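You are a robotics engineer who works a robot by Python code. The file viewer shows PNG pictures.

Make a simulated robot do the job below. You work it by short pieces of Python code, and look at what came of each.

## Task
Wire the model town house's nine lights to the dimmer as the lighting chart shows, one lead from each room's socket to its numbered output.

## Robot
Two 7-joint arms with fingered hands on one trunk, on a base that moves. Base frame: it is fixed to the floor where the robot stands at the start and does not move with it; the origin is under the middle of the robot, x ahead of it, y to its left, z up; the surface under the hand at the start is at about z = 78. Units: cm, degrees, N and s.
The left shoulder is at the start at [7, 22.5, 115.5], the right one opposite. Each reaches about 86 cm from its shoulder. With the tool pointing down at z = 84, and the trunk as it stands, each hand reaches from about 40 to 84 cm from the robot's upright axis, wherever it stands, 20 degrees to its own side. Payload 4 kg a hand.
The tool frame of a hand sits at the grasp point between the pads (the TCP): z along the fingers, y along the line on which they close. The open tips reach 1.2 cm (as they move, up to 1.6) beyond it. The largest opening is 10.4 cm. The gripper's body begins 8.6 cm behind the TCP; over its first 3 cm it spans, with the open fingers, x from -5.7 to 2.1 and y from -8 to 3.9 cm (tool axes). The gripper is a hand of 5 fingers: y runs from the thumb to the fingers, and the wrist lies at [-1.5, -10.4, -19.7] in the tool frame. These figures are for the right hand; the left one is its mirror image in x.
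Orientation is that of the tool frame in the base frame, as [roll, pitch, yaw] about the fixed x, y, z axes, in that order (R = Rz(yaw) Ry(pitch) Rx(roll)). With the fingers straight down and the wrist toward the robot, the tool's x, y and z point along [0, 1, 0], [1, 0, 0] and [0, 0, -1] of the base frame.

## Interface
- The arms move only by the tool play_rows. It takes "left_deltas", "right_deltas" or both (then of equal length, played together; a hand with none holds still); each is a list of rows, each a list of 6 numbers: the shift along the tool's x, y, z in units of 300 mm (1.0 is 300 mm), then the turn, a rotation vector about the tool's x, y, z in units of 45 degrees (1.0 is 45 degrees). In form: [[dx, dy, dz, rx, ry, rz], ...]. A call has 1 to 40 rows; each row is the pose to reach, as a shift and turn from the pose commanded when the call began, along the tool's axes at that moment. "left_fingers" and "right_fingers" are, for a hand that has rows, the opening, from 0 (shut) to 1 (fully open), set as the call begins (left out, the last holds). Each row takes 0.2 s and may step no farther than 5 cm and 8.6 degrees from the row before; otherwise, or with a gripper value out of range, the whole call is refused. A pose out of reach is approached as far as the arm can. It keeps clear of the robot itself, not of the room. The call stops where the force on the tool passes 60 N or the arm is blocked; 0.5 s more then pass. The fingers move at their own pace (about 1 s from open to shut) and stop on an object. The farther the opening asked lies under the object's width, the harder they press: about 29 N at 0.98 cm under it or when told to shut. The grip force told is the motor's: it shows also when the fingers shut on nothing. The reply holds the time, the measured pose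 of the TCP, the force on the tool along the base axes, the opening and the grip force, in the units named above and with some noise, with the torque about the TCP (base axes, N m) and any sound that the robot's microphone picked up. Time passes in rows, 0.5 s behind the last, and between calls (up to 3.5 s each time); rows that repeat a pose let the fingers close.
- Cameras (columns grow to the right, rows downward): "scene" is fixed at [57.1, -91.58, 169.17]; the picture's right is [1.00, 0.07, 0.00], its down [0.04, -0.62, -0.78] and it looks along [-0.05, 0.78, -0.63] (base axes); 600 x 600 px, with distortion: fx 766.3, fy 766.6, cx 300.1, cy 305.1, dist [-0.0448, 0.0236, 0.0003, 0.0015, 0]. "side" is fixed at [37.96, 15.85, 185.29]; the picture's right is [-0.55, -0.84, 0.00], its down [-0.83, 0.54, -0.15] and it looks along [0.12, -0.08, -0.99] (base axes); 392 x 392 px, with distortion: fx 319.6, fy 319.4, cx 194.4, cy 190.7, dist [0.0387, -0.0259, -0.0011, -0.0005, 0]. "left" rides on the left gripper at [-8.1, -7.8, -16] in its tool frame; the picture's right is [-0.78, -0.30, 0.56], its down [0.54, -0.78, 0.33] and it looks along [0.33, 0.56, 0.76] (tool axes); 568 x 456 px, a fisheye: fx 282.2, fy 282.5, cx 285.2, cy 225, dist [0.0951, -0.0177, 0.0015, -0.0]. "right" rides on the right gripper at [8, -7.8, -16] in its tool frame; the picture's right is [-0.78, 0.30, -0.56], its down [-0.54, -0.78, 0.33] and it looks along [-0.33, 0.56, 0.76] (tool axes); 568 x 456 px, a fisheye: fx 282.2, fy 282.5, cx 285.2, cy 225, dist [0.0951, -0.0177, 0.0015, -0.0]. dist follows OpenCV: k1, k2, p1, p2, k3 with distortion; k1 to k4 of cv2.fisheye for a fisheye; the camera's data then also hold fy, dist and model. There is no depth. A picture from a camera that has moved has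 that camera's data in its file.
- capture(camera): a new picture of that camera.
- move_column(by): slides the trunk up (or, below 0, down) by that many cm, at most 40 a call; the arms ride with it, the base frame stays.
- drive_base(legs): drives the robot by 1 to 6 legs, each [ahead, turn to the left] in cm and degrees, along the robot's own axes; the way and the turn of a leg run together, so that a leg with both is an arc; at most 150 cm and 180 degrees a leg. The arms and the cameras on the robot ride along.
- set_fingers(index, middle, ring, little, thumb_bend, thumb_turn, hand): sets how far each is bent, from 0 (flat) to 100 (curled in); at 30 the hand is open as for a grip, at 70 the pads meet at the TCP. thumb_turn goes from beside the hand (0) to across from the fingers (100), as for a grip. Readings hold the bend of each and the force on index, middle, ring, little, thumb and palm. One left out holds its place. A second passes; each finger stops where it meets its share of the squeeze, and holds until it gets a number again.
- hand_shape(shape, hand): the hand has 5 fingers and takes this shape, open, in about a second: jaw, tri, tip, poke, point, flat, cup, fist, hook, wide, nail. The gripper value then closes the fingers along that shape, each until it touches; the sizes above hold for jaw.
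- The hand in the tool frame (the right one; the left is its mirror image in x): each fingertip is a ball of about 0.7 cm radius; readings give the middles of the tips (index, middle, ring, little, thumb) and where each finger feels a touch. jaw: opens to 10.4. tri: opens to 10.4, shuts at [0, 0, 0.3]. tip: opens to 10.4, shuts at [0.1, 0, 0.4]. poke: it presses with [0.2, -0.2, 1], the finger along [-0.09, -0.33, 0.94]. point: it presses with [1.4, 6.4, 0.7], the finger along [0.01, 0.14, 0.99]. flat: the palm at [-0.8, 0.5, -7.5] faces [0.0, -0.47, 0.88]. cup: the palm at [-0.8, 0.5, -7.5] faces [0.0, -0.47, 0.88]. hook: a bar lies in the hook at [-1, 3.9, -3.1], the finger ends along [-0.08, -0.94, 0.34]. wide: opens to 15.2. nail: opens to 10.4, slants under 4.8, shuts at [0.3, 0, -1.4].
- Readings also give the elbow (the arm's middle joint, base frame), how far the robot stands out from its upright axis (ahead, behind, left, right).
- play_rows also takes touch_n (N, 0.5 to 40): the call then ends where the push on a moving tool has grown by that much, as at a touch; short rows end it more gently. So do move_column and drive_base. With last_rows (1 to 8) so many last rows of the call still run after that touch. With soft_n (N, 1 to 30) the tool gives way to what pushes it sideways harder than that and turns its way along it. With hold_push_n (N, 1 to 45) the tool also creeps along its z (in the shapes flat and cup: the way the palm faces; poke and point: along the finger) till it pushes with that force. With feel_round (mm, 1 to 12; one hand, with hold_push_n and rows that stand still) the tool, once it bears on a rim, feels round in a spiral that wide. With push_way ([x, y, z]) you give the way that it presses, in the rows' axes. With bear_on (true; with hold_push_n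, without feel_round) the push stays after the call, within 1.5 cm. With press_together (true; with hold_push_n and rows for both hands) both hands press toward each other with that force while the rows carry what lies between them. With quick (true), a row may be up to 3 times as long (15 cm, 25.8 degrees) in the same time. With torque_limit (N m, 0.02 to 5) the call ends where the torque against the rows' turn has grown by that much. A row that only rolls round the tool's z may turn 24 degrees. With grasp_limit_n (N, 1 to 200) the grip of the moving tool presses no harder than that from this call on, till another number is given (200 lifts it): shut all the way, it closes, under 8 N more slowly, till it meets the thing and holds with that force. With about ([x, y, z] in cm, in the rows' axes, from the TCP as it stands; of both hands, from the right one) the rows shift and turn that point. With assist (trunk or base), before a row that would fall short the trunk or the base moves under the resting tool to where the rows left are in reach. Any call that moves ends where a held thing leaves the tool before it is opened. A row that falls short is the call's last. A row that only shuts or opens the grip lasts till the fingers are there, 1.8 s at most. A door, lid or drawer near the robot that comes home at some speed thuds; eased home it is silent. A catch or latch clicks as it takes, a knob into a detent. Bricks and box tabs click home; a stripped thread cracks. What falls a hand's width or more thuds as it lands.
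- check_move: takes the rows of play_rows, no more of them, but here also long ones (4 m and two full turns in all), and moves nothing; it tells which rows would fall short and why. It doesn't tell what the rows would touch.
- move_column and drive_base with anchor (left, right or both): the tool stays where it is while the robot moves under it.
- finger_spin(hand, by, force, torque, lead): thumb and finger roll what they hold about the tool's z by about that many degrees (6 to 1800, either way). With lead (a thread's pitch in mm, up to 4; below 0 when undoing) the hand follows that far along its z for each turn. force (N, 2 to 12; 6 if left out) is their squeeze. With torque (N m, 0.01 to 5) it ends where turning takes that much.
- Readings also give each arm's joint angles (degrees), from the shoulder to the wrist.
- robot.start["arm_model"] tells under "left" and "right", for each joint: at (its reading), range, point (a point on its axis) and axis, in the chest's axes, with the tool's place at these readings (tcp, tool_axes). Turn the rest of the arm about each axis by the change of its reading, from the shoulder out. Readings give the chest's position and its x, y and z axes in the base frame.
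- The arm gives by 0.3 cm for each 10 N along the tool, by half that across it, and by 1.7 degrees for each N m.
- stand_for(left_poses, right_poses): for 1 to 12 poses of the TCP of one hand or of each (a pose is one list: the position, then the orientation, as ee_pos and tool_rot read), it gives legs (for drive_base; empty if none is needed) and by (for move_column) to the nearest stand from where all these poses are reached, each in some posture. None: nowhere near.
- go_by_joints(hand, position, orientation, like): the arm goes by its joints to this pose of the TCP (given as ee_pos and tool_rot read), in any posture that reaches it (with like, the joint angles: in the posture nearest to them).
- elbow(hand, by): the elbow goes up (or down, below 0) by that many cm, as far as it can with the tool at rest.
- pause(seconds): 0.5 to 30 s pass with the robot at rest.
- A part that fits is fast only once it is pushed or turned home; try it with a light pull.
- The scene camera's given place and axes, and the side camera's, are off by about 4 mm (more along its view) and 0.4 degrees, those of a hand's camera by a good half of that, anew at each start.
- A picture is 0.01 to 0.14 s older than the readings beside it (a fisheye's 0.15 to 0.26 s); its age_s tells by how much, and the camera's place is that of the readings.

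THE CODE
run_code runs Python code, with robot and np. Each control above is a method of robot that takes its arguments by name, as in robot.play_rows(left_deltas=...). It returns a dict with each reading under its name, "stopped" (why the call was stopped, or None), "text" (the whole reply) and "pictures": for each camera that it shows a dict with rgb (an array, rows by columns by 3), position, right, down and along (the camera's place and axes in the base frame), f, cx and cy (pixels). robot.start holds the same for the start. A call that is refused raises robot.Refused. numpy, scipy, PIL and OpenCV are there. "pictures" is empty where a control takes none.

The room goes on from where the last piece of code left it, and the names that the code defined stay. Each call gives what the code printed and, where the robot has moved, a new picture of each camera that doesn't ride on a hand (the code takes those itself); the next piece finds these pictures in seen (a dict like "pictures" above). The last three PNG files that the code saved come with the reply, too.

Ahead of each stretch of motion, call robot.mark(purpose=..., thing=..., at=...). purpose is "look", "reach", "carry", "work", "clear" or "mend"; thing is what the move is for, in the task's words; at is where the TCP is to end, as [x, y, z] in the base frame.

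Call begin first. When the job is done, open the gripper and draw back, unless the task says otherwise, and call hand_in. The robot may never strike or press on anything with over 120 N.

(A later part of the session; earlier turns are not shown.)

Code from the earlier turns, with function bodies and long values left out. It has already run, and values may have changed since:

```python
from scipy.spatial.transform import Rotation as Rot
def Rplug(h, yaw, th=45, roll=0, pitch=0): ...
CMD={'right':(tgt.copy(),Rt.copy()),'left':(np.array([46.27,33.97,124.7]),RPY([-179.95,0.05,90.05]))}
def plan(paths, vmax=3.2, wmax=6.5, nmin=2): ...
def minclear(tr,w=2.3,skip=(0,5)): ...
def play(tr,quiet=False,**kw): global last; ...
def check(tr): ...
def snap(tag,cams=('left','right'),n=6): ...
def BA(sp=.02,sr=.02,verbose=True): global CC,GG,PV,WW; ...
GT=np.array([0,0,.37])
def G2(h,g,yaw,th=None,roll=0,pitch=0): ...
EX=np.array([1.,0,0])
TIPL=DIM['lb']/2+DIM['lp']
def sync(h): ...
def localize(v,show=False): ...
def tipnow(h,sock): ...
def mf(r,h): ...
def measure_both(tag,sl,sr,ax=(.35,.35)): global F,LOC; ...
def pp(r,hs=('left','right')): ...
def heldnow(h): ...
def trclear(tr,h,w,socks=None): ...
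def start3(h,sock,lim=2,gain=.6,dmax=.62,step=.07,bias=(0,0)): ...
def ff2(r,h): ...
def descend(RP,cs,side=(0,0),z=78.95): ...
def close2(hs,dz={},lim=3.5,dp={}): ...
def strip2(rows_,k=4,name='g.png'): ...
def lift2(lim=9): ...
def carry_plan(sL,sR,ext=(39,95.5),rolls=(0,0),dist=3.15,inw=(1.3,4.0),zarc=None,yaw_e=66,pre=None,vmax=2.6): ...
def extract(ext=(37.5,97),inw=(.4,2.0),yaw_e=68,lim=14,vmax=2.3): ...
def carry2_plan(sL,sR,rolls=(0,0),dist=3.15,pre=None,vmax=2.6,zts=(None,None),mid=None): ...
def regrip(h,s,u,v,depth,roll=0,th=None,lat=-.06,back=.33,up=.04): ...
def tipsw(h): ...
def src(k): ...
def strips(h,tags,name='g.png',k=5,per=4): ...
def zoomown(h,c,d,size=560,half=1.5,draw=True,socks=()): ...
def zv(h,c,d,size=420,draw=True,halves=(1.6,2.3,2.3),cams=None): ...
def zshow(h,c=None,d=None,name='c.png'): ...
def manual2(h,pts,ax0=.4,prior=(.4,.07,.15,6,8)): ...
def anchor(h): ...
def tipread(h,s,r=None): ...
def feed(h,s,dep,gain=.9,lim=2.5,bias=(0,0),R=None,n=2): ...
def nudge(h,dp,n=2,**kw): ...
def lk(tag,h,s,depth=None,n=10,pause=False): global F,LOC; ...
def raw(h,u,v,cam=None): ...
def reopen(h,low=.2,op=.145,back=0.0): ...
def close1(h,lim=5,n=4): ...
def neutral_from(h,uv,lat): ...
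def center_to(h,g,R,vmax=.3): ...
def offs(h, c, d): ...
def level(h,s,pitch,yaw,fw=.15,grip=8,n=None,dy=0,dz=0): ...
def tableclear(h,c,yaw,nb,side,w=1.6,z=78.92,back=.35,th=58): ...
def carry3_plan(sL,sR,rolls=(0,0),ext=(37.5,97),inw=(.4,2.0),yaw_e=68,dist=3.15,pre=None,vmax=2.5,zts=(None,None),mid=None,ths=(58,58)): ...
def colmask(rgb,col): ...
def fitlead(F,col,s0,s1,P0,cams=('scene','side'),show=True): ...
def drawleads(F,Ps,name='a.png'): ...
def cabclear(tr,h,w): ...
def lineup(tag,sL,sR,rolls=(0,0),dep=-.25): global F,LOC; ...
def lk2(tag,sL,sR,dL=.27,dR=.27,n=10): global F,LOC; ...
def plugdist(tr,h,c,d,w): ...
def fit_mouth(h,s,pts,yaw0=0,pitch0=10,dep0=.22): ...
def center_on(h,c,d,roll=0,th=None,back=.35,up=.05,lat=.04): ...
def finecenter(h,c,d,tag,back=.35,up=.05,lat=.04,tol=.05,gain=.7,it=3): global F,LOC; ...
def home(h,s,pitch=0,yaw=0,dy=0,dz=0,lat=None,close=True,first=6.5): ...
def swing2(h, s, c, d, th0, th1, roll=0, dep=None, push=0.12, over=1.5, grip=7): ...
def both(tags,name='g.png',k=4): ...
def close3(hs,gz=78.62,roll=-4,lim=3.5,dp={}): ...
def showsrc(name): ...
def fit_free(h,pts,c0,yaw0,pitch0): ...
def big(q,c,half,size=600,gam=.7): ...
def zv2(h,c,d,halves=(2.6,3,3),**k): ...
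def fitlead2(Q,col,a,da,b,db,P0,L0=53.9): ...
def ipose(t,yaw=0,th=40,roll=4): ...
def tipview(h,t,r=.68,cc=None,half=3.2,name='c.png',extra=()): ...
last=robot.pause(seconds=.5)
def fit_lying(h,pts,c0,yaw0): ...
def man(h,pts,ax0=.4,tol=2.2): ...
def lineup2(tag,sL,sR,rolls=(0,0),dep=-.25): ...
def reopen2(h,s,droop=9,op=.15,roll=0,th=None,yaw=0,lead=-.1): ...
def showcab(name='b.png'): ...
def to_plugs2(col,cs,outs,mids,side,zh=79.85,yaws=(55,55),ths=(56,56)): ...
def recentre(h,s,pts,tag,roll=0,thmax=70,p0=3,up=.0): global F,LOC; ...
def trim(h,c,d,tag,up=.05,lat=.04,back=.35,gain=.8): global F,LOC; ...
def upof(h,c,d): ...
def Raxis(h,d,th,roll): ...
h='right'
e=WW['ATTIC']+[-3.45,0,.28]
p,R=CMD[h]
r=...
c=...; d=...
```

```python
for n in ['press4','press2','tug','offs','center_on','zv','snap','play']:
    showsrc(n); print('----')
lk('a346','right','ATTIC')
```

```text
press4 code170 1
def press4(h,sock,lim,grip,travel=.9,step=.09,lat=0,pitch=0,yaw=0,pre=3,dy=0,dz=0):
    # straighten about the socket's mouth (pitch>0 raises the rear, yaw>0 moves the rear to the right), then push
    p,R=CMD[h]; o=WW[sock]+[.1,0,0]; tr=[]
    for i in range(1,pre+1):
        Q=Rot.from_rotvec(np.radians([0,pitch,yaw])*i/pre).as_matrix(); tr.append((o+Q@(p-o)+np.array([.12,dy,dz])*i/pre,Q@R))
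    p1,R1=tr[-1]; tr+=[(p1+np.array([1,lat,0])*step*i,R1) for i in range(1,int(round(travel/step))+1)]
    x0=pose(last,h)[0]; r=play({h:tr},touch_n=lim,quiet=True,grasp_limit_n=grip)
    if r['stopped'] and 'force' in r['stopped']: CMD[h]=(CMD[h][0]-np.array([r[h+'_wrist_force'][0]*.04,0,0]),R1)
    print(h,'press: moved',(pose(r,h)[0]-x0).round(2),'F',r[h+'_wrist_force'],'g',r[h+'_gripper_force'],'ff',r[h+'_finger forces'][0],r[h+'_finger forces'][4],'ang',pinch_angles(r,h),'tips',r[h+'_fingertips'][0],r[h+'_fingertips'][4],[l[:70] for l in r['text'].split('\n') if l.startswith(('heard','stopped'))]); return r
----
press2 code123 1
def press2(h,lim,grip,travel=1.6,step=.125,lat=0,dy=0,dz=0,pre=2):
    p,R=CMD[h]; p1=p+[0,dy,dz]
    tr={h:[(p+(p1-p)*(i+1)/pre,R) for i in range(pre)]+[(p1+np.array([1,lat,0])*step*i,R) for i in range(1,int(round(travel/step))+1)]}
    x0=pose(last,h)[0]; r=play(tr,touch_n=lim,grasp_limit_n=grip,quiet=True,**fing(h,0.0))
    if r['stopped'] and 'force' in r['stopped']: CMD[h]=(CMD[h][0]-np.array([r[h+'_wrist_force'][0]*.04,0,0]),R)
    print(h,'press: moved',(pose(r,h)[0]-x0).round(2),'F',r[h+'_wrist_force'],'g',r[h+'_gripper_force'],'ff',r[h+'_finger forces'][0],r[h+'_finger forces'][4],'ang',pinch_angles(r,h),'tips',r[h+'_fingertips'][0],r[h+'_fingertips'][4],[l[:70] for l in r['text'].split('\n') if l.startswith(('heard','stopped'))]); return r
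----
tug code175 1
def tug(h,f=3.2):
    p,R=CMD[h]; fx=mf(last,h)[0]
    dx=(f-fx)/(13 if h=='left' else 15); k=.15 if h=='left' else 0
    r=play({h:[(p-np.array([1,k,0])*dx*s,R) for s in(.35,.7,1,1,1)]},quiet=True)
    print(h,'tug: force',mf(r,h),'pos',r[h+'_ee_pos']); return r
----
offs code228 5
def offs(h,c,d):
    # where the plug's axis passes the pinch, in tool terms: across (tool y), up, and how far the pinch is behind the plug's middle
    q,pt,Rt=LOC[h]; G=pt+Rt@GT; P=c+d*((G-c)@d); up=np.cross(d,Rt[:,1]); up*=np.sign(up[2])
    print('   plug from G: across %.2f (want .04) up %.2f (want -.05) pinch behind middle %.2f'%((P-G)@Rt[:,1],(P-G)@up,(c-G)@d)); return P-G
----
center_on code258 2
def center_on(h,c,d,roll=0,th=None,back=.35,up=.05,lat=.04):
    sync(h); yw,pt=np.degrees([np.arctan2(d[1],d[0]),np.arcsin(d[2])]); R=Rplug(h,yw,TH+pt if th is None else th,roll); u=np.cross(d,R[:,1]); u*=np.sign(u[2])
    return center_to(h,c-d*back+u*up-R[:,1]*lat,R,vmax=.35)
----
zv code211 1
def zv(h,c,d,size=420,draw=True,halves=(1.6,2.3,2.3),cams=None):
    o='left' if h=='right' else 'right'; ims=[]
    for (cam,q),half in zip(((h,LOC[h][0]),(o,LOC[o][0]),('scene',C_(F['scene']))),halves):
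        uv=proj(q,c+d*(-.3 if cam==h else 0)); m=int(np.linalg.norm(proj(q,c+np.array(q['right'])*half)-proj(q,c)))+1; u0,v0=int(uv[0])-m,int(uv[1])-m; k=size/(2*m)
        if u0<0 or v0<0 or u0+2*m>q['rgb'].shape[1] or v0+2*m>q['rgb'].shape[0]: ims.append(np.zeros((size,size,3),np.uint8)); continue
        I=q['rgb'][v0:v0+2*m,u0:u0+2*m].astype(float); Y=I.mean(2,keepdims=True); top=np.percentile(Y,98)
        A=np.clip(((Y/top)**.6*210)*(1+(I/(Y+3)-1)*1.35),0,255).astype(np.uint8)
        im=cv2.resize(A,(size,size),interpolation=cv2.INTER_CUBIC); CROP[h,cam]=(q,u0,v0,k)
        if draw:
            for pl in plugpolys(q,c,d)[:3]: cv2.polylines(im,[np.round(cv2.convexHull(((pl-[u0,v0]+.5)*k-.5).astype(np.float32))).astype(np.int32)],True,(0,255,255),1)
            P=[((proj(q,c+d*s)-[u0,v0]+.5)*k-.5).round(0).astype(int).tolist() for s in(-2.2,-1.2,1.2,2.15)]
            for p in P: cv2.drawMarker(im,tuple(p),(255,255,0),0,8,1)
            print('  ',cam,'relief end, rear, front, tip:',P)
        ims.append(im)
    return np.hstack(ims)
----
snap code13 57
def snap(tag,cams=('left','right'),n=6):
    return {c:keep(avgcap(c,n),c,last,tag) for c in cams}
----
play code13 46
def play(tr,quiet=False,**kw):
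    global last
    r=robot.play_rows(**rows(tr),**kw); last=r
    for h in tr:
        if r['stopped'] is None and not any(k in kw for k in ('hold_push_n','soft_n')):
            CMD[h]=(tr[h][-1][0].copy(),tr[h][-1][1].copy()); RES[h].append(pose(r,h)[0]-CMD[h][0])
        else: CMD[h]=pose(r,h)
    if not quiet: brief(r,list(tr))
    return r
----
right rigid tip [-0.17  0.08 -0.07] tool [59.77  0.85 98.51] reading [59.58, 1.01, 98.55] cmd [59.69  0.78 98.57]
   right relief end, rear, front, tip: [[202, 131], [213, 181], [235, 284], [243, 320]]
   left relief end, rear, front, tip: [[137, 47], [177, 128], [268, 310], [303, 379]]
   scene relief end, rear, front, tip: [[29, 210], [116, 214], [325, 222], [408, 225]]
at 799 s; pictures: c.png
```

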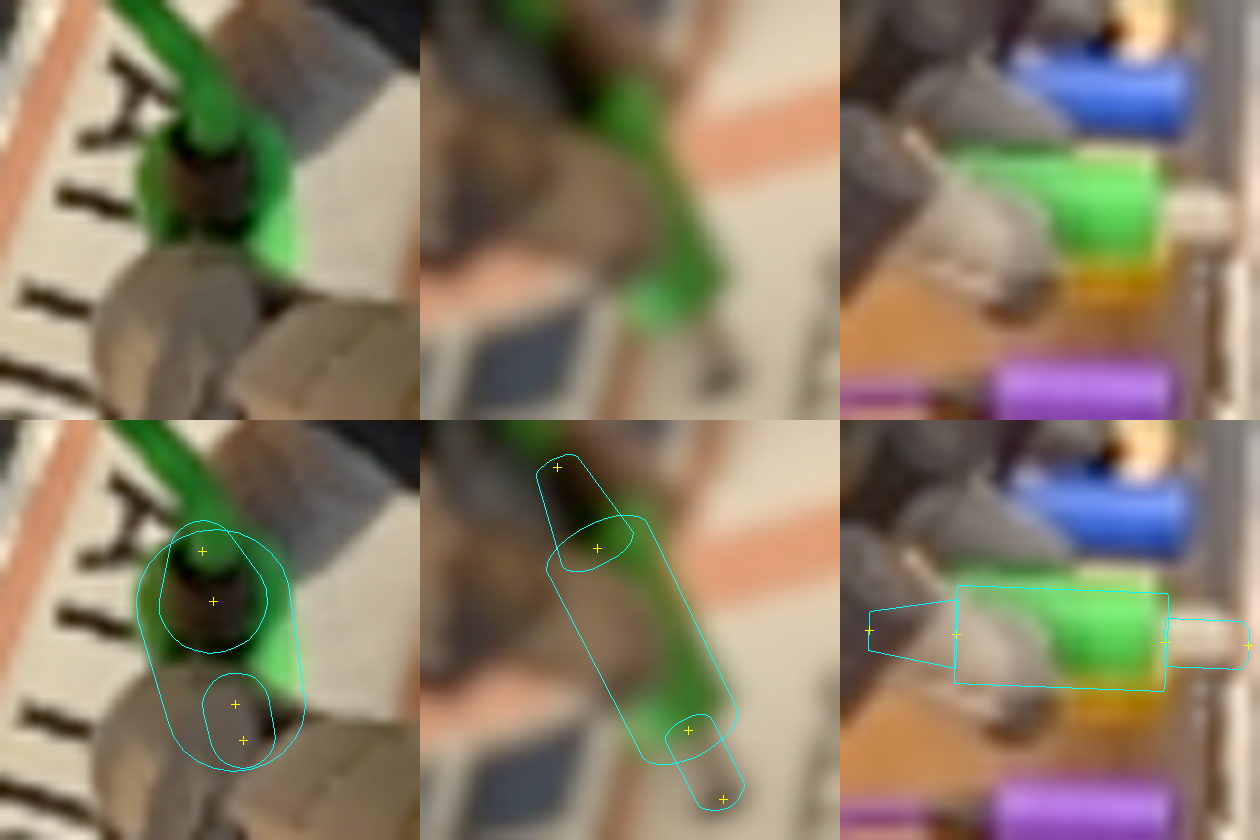

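```python
robot.mark(purpose='work',thing='start the green plug into the attic socket',at=list(CMD['right'][0]+[.6,0,0]))
d_,dep=start3('right','ATTIC',lim=2.5,gain=.7,dmax=.64)
print(mf(last,'right'),ff2(last,'right'))
lk('b346','right','ATTIC',.27,n=4)
```

```text
right start: row depth 0.63 depth by reading 0.52 moved [ 0.69 -0.38 -0.06] F [-0.2, -0.7, -0.4] ff 5.5 5.7 tips [0.21, 0.91, 0.55] [0.1, -1.27, 0.25] : the force on the tool changed by as much as
[-0.2, -0.7, -0.4] (5.5, 5.7)
right rigid tip [ 0.37 -0.02 -0.03] tool [60.31  0.75 98.55] reading [60.27, 0.63, 98.49] cmd [60.42  0.73 98.62]
   right relief end, rear, front, tip: [[196, 122], [207, 173], [230, 279], [238, 315]]
   left relief end, rear, front, tip: [[137, 46], [177, 124], [268, 303], [302, 370]]
   scene relief end, rear, front, tip: [[27, 210], [115, 214], [324, 223], [407, 227]]
at 801 s; pictures: scene, side, c.png
```

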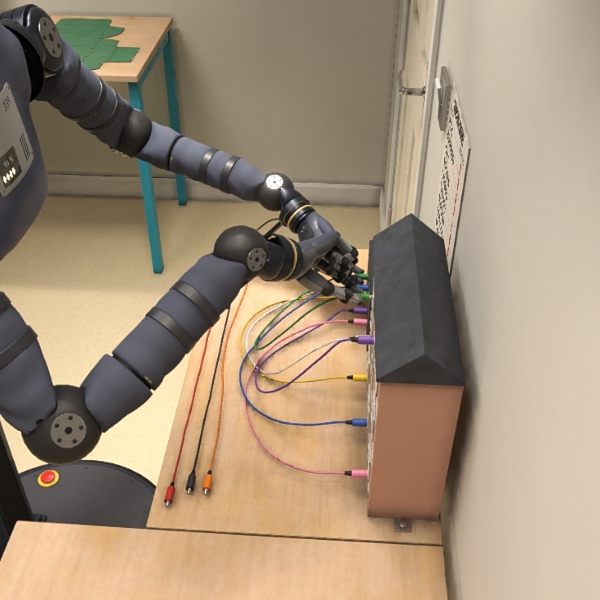

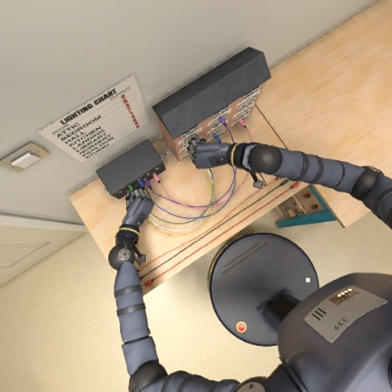

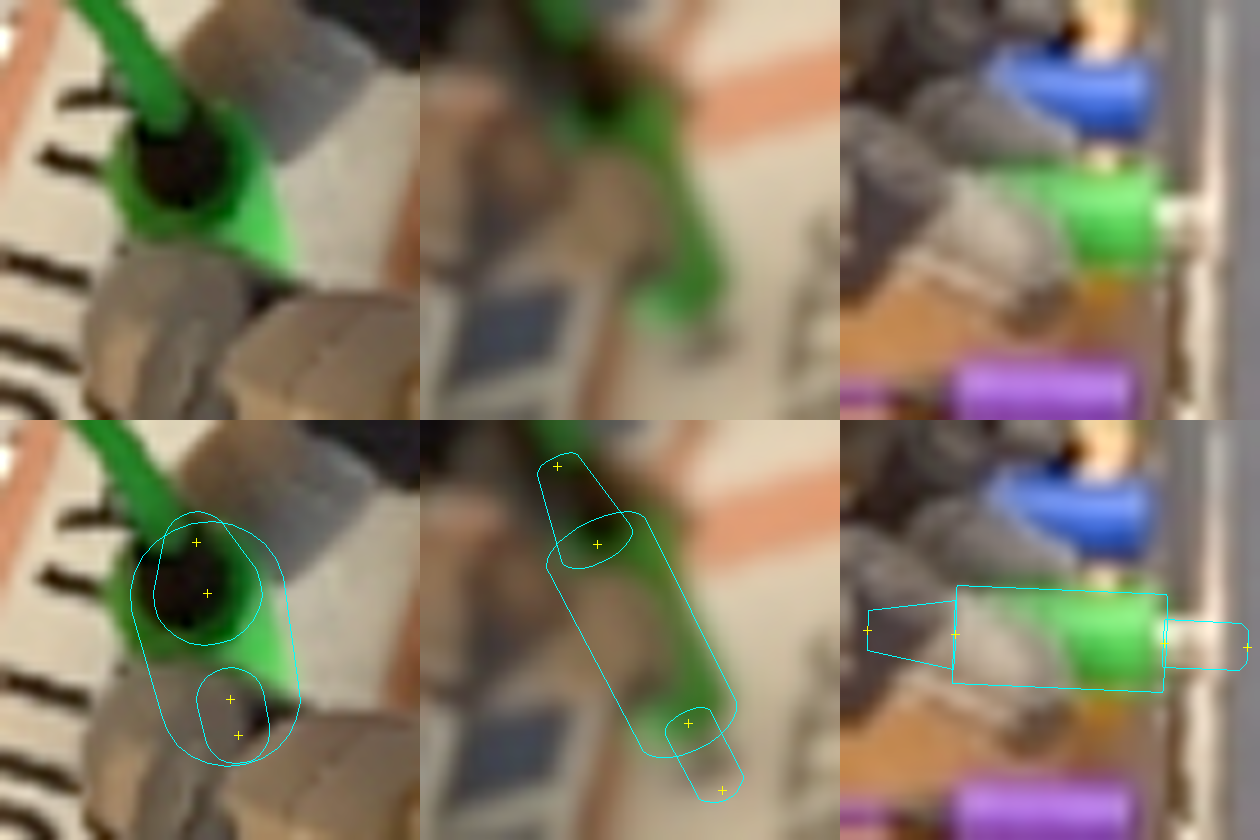

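```python
c,d=fit_mouth('right','ATTIC',[('right',-1.2,183,165,3),('right',-2.2,165,112,6),('scene',1.2,318,220,5)],0,-3,.25)
print(upof('right',c,d))
r=nudge('right',[.28,-.03,-.08],n=3)
lk('a347','right','ATTIC',.27,n=4)
```

```text
res [ 0.2  0.  -0.2 -0.1  0.3  0.5  0.   0.3 -0.4  0.2  0.1] c [61.08  0.63 98.04] yaw,pitch 0.2 3.3 depth 0.22 rear-axis [-0.01 -0.18]
   plug from G: across -0.10 (want .04) up -0.31 (want -.05) pinch behind middle 0.46
(np.float64(-0.313968185196713), np.float64(-0.09791066938927358))
right nudge [0.28, -0.03, -0.08] F [-3.14, 0.81, -0.04] ff (9.3, 9.0) None []
right rigid tip [ 0.47  0.03 -0.1 ] tool [60.41  0.8  98.49] reading [60.54, 0.98, 98.49] cmd [60.7   0.7  98.54]
   right relief end, rear, front, tip: [[201, 125], [212, 177], [234, 283], [242, 319]]
   left relief end, rear, front, tip: [[132, 48], [171, 127], [262, 306], [297, 373]]
   scene relief end, rear, front, tip: [[27, 210], [115, 214], [324, 223], [407, 227]]
at 803 s; pictures: scene, side, c.png
```

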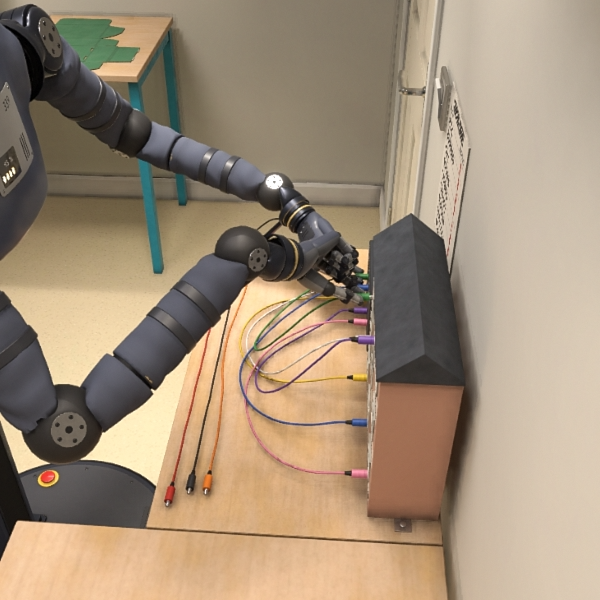

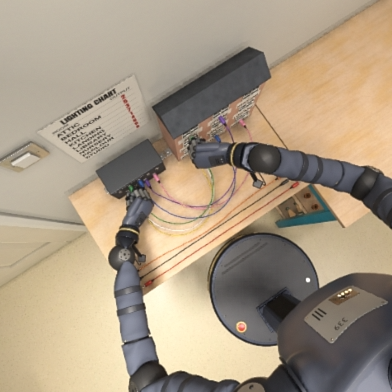

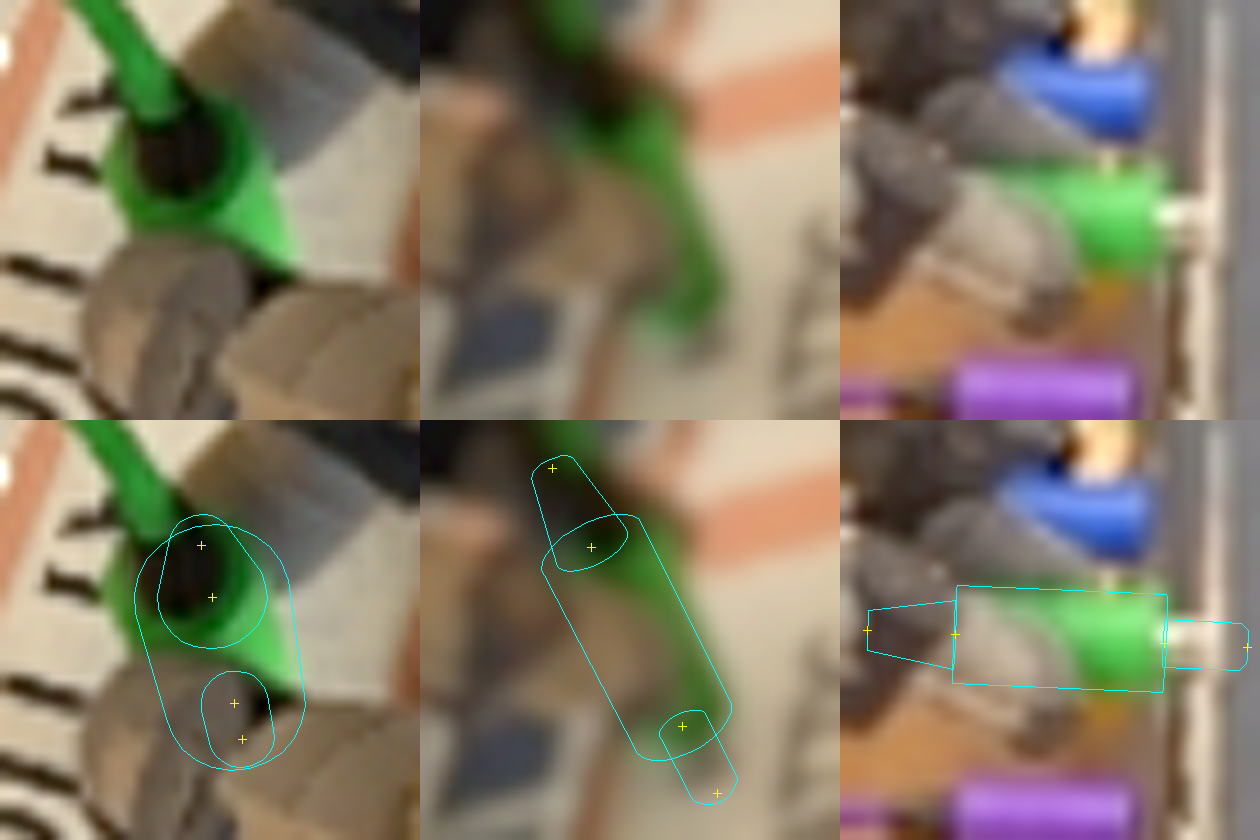

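```python
c,d=fit_mouth('right','ATTIC',[('right',-1.2,178,157,3),('right',-2.2,157,103,6),('scene',1.2,323,220,5)],0,4,.27)
print(upof('right',c,d))
c,d=reopen2('right','ATTIC',droop=6,roll=0,lead=0)
F=snap('a348',('left','right','scene'),5); LOC={k:localize(F[k]) for k in('left','right')}
zshow('right',c,d); print(upof('right',c,d))
```

```text
res [ 0.3  0.3 -0.3 -0.5  0.   0.6 -0.1  0.1 -0.1  0.3  0.2] c [61.13  0.68 97.98] yaw,pitch -1.0 5.2 depth 0.26 rear-axis [ 0.07 -0.28]
   plug from G: across -0.09 (want .04) up -0.33 (want -.05) pinch behind middle 0.40
(np.float64(-0.325532395956045), np.float64(-0.08874422791186488))
move G [ 0.09 -0.19 -0.31]
right open 1.36 (0.0, 0.0)
   right relief end, rear, front, tip: [[216, 107], [216, 167], [216, 292], [216, 334]]
   left relief end, rear, front, tip: [[155, 50], [184, 131], [253, 316], [279, 385]]
   scene relief end, rear, front, tip: [[28, 227], [115, 224], [324, 215], [407, 212]]
   plug from G: across 0.07 (want .04) up 0.00 (want -.05) pinch behind middle 0.43
(np.float64(0.00018011386943261062), np.float64(0.07335702394801667))
at 805 s; pictures: scene, side, c.png
```

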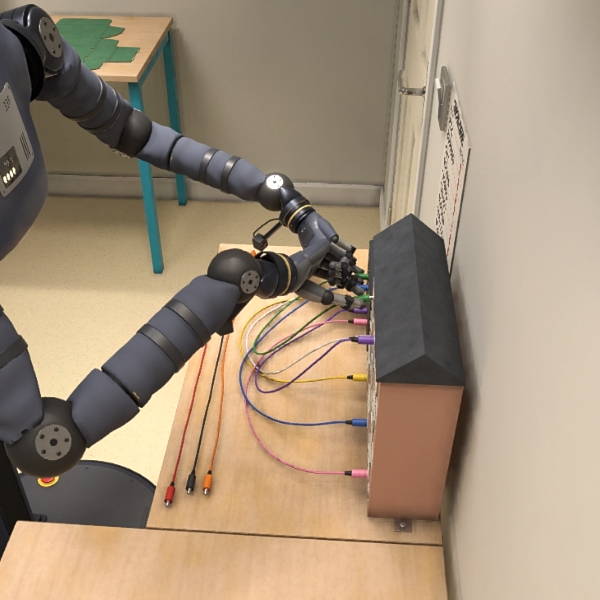

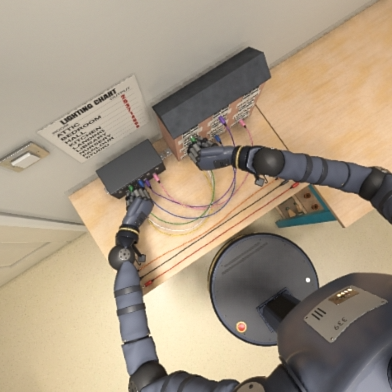

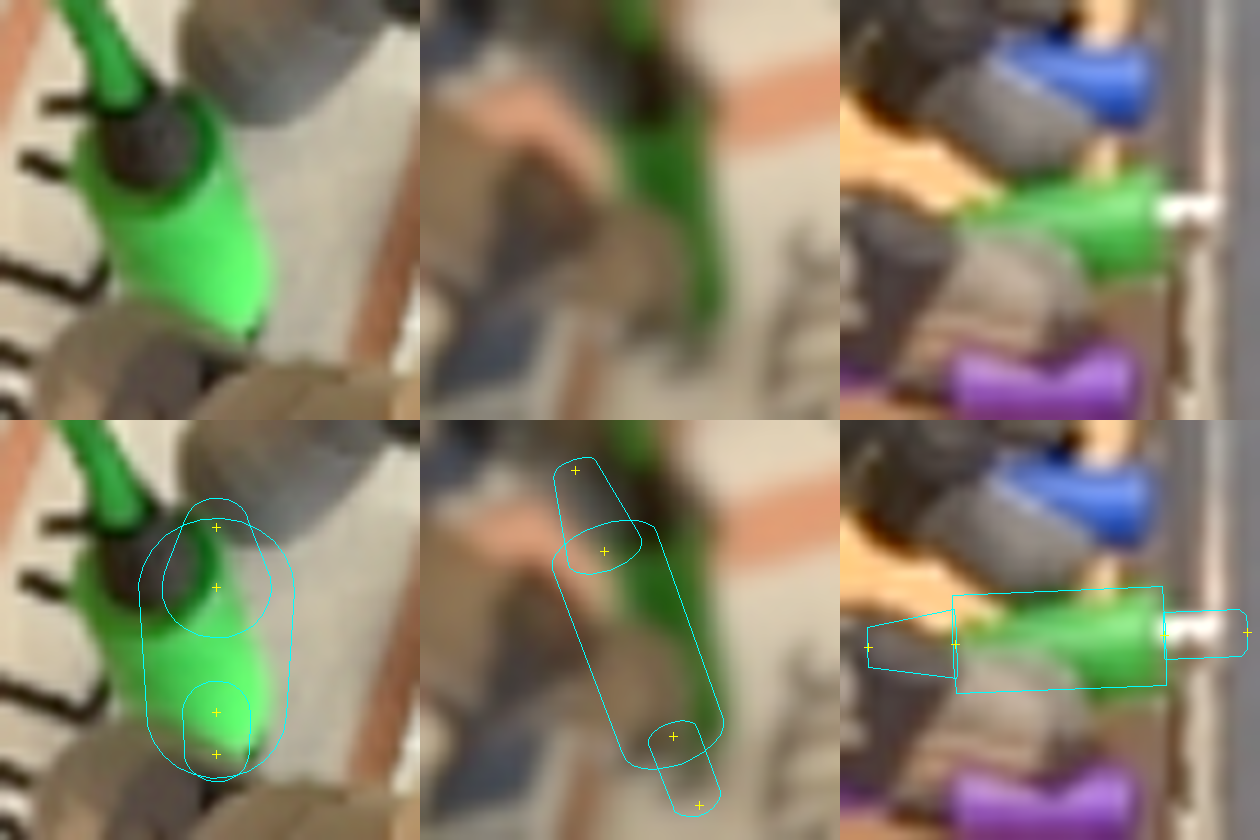

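```python
F=snap('a349',('left','right','scene'),5); LOC={k:localize(F[k]) for k in('left','right')}
c,d=fit_mouth('right','ATTIC',[('right',-1.2,149,146,3),('right',-2.2,122,90,6),('scene',1.2,322,220,5)],0,14,.22)
zshow('right',c,d); print(upof('right',c,d))
```

```text
res [-0.1  0.8  0.2 -1.2 -0.2  0.2  0.   0.1  0.   0.4  0.1] c [61.16  0.63 97.62] yaw,pitch 0.6 15.3 depth 0.22 rear-axis [-0.01 -0.85]
   right relief end, rear, front, tip: [[169, 101], [195, 166], [248, 303], [266, 349]]
   left relief end, rear, front, tip: [[196, 37], [209, 121], [239, 311], [252, 383]]
   scene relief end, rear, front, tip: [[32, 262], [117, 247], [321, 211], [402, 196]]
   plug from G: across 0.07 (want .04) up -0.38 (want -.05) pinch behind middle 0.35
(np.float64(-0.3797916689399938), np.float64(0.06820730224890502))
at 805 s; pictures: c.png
```

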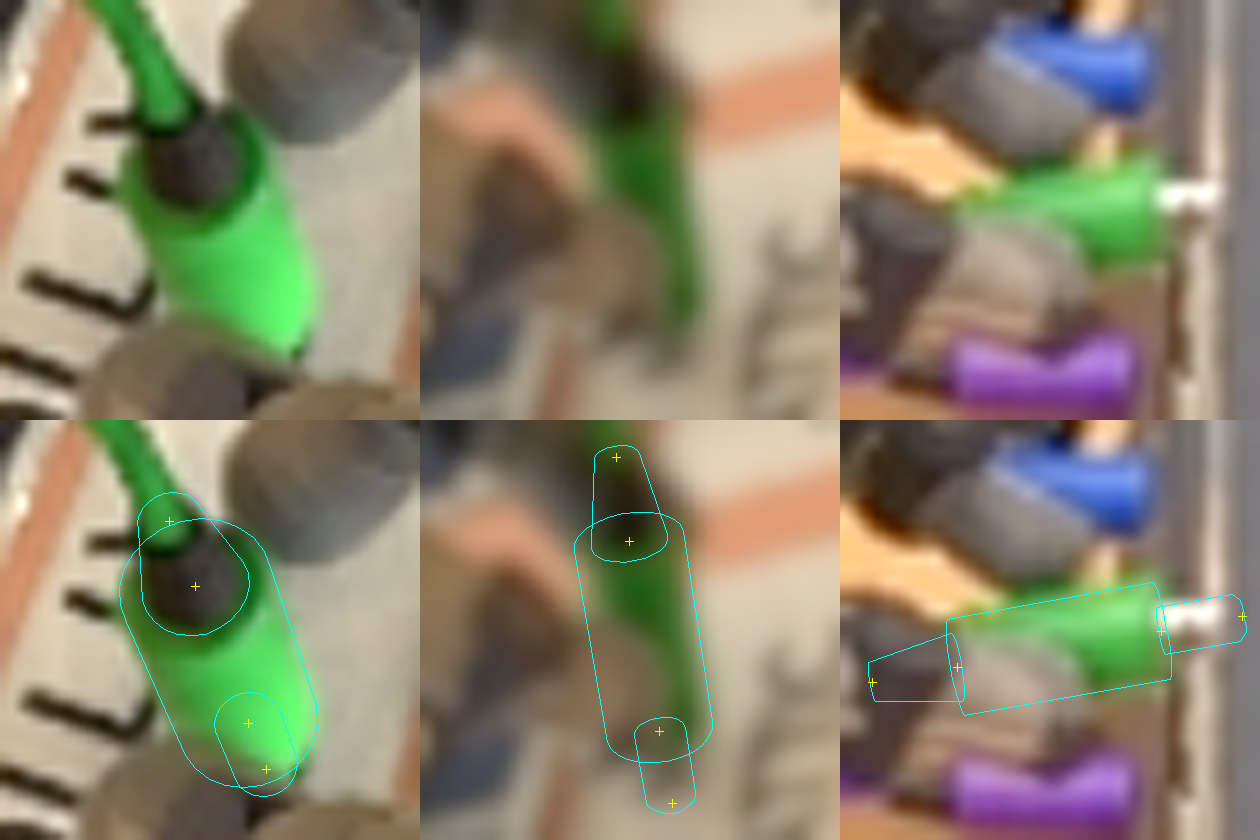

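```python
for n in ['center_to','level','swing2','recentre','finecenter','Rplug','sync']:
    showsrc(n); print('----')
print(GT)
```

```text
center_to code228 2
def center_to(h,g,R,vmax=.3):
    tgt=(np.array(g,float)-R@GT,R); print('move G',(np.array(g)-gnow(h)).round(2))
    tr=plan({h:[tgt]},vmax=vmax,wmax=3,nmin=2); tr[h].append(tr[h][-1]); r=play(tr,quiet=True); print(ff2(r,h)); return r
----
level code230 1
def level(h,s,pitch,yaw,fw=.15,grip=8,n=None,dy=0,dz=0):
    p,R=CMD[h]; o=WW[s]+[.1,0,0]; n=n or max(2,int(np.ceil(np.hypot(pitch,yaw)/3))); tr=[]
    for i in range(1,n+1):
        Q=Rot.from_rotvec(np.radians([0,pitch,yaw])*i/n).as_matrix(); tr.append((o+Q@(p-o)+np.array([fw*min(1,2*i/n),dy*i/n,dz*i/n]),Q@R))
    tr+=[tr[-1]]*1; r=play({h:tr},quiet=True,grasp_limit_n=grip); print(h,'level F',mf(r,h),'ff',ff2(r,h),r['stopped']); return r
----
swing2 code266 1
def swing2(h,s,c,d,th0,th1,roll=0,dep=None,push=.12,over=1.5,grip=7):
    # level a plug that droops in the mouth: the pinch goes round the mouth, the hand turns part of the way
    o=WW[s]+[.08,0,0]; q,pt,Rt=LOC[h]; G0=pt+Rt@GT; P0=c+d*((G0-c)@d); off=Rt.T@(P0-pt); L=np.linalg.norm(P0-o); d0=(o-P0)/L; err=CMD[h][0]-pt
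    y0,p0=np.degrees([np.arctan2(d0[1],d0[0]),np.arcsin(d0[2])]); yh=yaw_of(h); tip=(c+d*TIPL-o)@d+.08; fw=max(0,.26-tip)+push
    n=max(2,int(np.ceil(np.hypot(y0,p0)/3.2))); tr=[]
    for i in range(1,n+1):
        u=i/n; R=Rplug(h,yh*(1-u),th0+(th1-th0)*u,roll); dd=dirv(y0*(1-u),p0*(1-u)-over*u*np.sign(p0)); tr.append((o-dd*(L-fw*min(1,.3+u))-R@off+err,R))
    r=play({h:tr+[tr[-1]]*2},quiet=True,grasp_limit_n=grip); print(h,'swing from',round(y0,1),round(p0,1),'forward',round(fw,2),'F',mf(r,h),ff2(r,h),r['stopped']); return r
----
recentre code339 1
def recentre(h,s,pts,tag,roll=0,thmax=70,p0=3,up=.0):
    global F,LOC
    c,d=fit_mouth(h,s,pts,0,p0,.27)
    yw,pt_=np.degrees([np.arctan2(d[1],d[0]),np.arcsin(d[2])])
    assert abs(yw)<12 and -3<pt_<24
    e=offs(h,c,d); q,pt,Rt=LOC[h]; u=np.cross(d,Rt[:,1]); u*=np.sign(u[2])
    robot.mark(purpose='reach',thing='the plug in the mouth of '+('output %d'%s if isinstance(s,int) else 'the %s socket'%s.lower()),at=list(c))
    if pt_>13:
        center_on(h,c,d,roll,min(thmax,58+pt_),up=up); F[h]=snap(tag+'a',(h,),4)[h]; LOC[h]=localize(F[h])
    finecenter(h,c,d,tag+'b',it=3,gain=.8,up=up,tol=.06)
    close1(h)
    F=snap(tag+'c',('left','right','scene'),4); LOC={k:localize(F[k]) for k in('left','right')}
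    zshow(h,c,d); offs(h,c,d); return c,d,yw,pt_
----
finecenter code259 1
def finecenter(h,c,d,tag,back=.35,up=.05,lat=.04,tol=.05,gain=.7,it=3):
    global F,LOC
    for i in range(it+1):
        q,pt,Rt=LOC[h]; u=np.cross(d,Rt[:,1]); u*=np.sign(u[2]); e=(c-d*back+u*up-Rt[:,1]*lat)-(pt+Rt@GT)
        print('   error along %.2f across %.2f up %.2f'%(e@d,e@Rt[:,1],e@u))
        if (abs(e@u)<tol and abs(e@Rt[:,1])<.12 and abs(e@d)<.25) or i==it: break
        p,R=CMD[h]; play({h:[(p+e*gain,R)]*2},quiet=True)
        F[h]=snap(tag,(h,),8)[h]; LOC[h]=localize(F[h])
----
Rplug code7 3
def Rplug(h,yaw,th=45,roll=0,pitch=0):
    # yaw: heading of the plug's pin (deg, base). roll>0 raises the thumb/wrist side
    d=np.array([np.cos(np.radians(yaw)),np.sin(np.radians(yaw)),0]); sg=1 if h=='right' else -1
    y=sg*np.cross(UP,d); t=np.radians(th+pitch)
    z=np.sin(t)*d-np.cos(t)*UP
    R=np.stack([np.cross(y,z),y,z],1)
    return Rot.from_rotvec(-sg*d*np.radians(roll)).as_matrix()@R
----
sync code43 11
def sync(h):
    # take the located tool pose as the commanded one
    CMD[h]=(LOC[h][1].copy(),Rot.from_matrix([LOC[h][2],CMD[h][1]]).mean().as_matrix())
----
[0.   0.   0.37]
at 805 s; pictures: none, as the robot has not moved
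```

```python
robot.mark(purpose='reach',thing='the green plug in the mouth of the attic socket',at=list(c))
q,pt,Rt=LOC['right']; print('cmd-loc',(CMD['right'][0]-pt).round(2))
R2=Rplug('right',0,67,0); u=np.cross(d,R2[:,1]); u*=np.sign(u[2]); g=c-d*.35+u*.02-R2[:,1]*.04
p2=g-R2@GT+(CMD['right'][0]-pt)*.5; p,R=CMD['right']; Rm=Rot.from_matrix([R,R2]).mean().as_matrix()
r=play({'right':[((p+p2)/2,Rm),(p2,R2),(p2,R2)]},quiet=True); print(ff2(r,'right'))
F=snap('a350',('left','right','scene'),5); LOC={k:localize(F[k]) for k in('left','right')}
zshow('right',c,d); print(upof('right',c,d))
```

```text
cmd-loc [0.07 0.03 0.06]
(0.0, 0.0)
   right relief end, rear, front, tip: [[200, 105], [212, 168], [237, 296], [245, 340]]
   left relief end, rear, front, tip: [[196, 35], [208, 119], [239, 310], [251, 381]]
   scene relief end, rear, front, tip: [[32, 262], [117, 247], [321, 211], [402, 196]]
   plug from G: across -0.02 (want .04) up -0.01 (want -.05) pinch behind middle 0.44
(np.float64(-0.00883706415822105), np.float64(-0.02149253640140999))
at 806 s; pictures: scene, side, c.png
```

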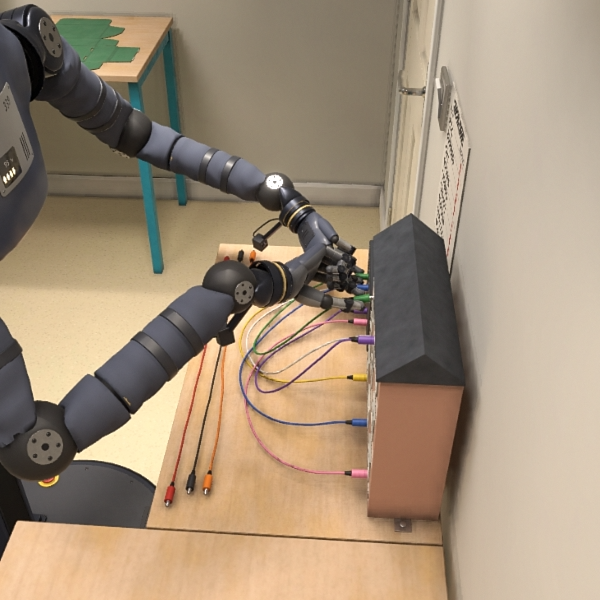

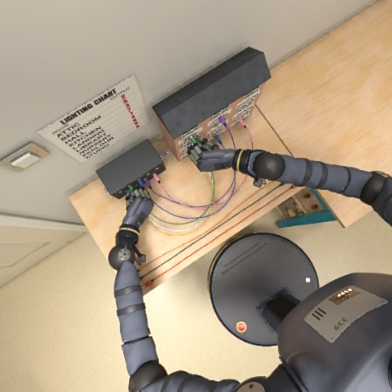

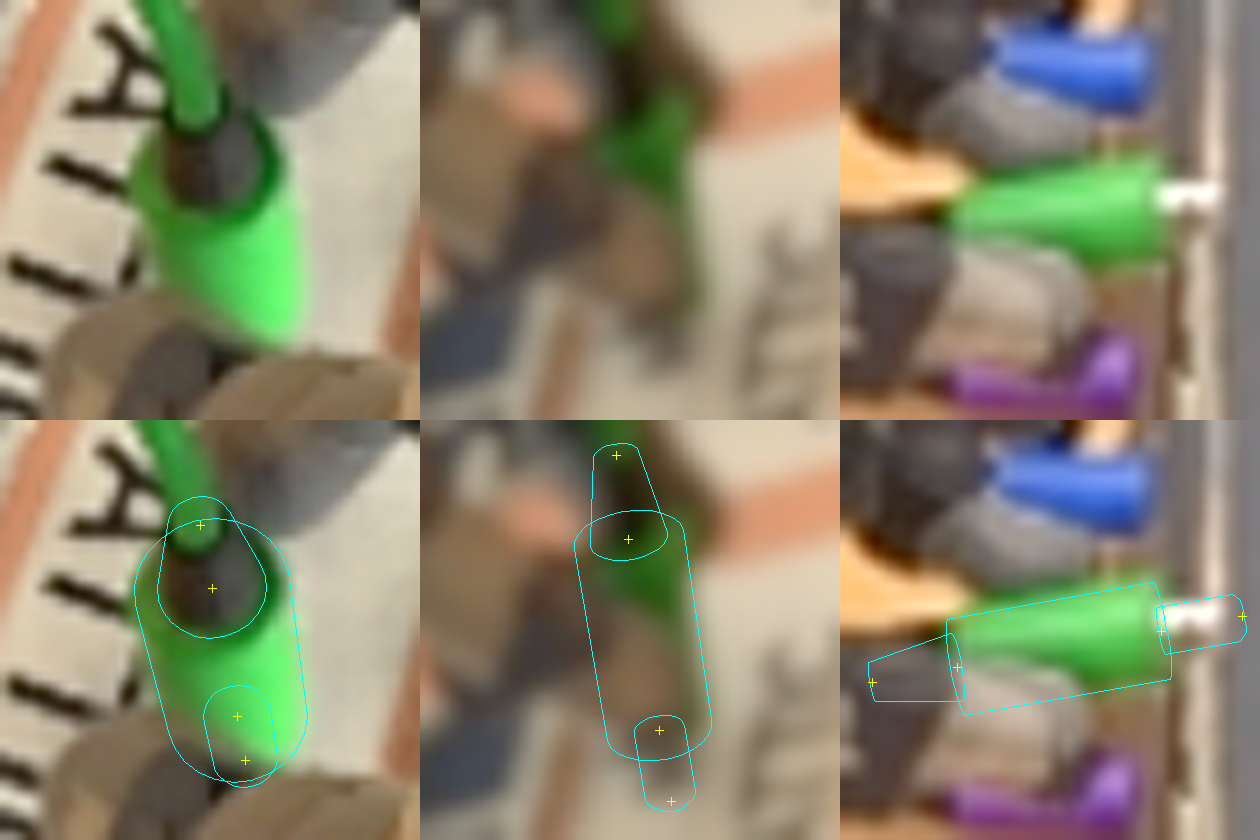

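```python
c,d=fit_mouth('right','ATTIC',[('right',-1.2,209,163,3),('right',-2.2,196,102,6),('scene',1.2,320,211,5)],0,15,.22)
close1('right',lim=4)
F=snap('a351',('left','right','scene'),5); LOC={k:localize(F[k]) for k in('left','right')}
zshow('right',c,d); print(upof('right',c,d))
```

```text
res [-0.1  0.2  0.1 -0.4  0.  -0.3 -0.   0.  -0.2  0.  -0.2] c [61.15  0.63 97.6 ] yaw,pitch -0.0 15.6 depth 0.21 rear-axis [ 0.   -0.88]
right closed (5.7, 4.9) [-0.75, 0.09, 0.09]
   right relief end, rear, front, tip: [[199, 99], [212, 163], [238, 295], [248, 340]]
   left relief end, rear, front, tip: [[198, 46], [211, 130], [241, 319], [252, 390]]
   scene relief end, rear, front, tip: [[31, 249], [116, 235], [320, 199], [401, 185]]
   plug from G: across -0.04 (want .04) up -0.07 (want -.05) pinch behind middle 0.38
(np.float64(-0.06515221639508068), np.float64(-0.03604239824232374))
at 808 s; pictures: scene, side, c.png
```

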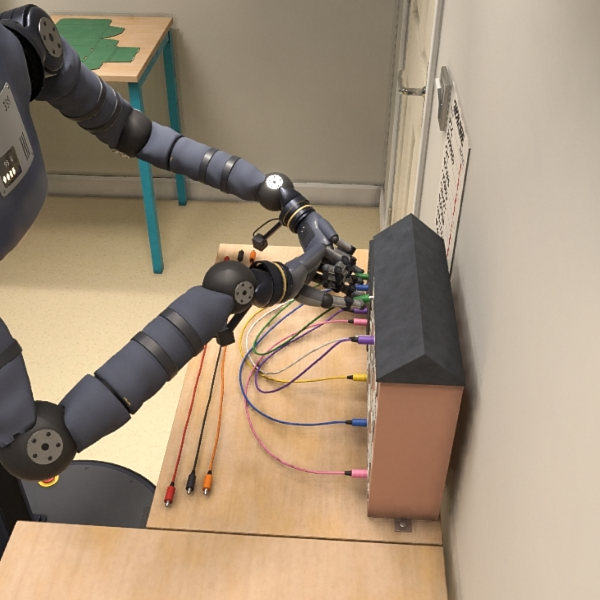

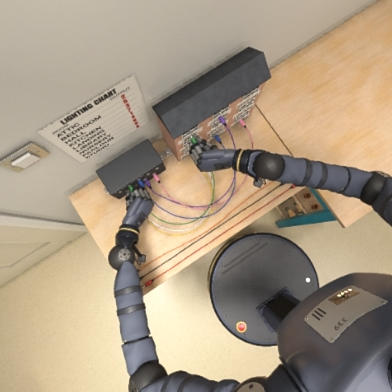

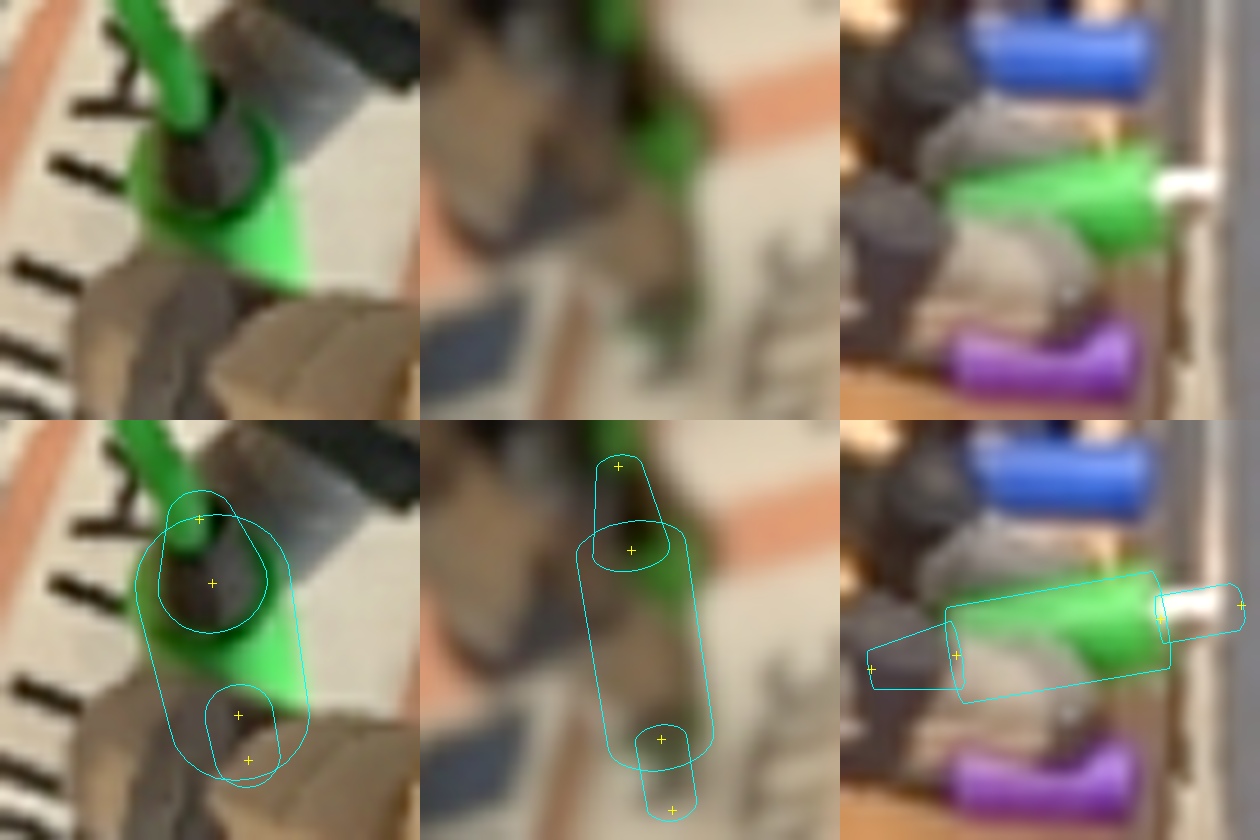

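```python
c,d=fit_mouth('right','ATTIC',[('right',-1.2,205,162,3),('right',-2.2,188,100,6),('scene',1.2,319,199,5)],0,16,.21)
print(upof('right',c,d))
robot.mark(purpose='work',thing='straighten the green plug in the attic socket',at=list(CMD['right'][0]+[.1,0,.7]))
level('right','ATTIC',16,0,fw=.2,grip=7,dz=.03)
lk('a352','right','ATTIC',.27,n=4); print(upof('right',WW['ATTIC']+[.27-TIPL,0,0],EX))
```

```text
res [-0.1  0.2  0.2 -0.2  0.  -0.3  0.   0.  -0.2 -0.  -0.1] c [61.14  0.62 97.56] yaw,pitch 0.3 16.6 depth 0.2 rear-axis [-0.01 -0.93]
   plug from G: across -0.05 (want .04) up -0.10 (want -.05) pinch behind middle 0.36
(np.float64(-0.10234065249742942), np.float64(-0.049427859434086875))
right level F [-3.4, 0.6, 0.1] ff (8.4, 8.3) None
right rigid tip [ 0.68  0.12 -0.18] tool [60.64  0.65 98.54] reading [60.57, 0.62, 98.46] cmd [60.69  0.6  98.49]
   right relief end, rear, front, tip: [[195, 99], [208, 165], [236, 300], [246, 346]]
   left relief end, rear, front, tip: [[131, 49], [170, 128], [261, 306], [296, 373]]
   scene relief end, rear, front, tip: [[27, 210], [115, 214], [324, 223], [407, 227]]
   plug from G: across -0.01 (want .04) up -0.15 (want -.05) pinch behind middle 0.20
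(np.float64(-0.15411471480844527), np.float64(-0.014702623955850567))
at 809 s; pictures: scene, side, c.png
```

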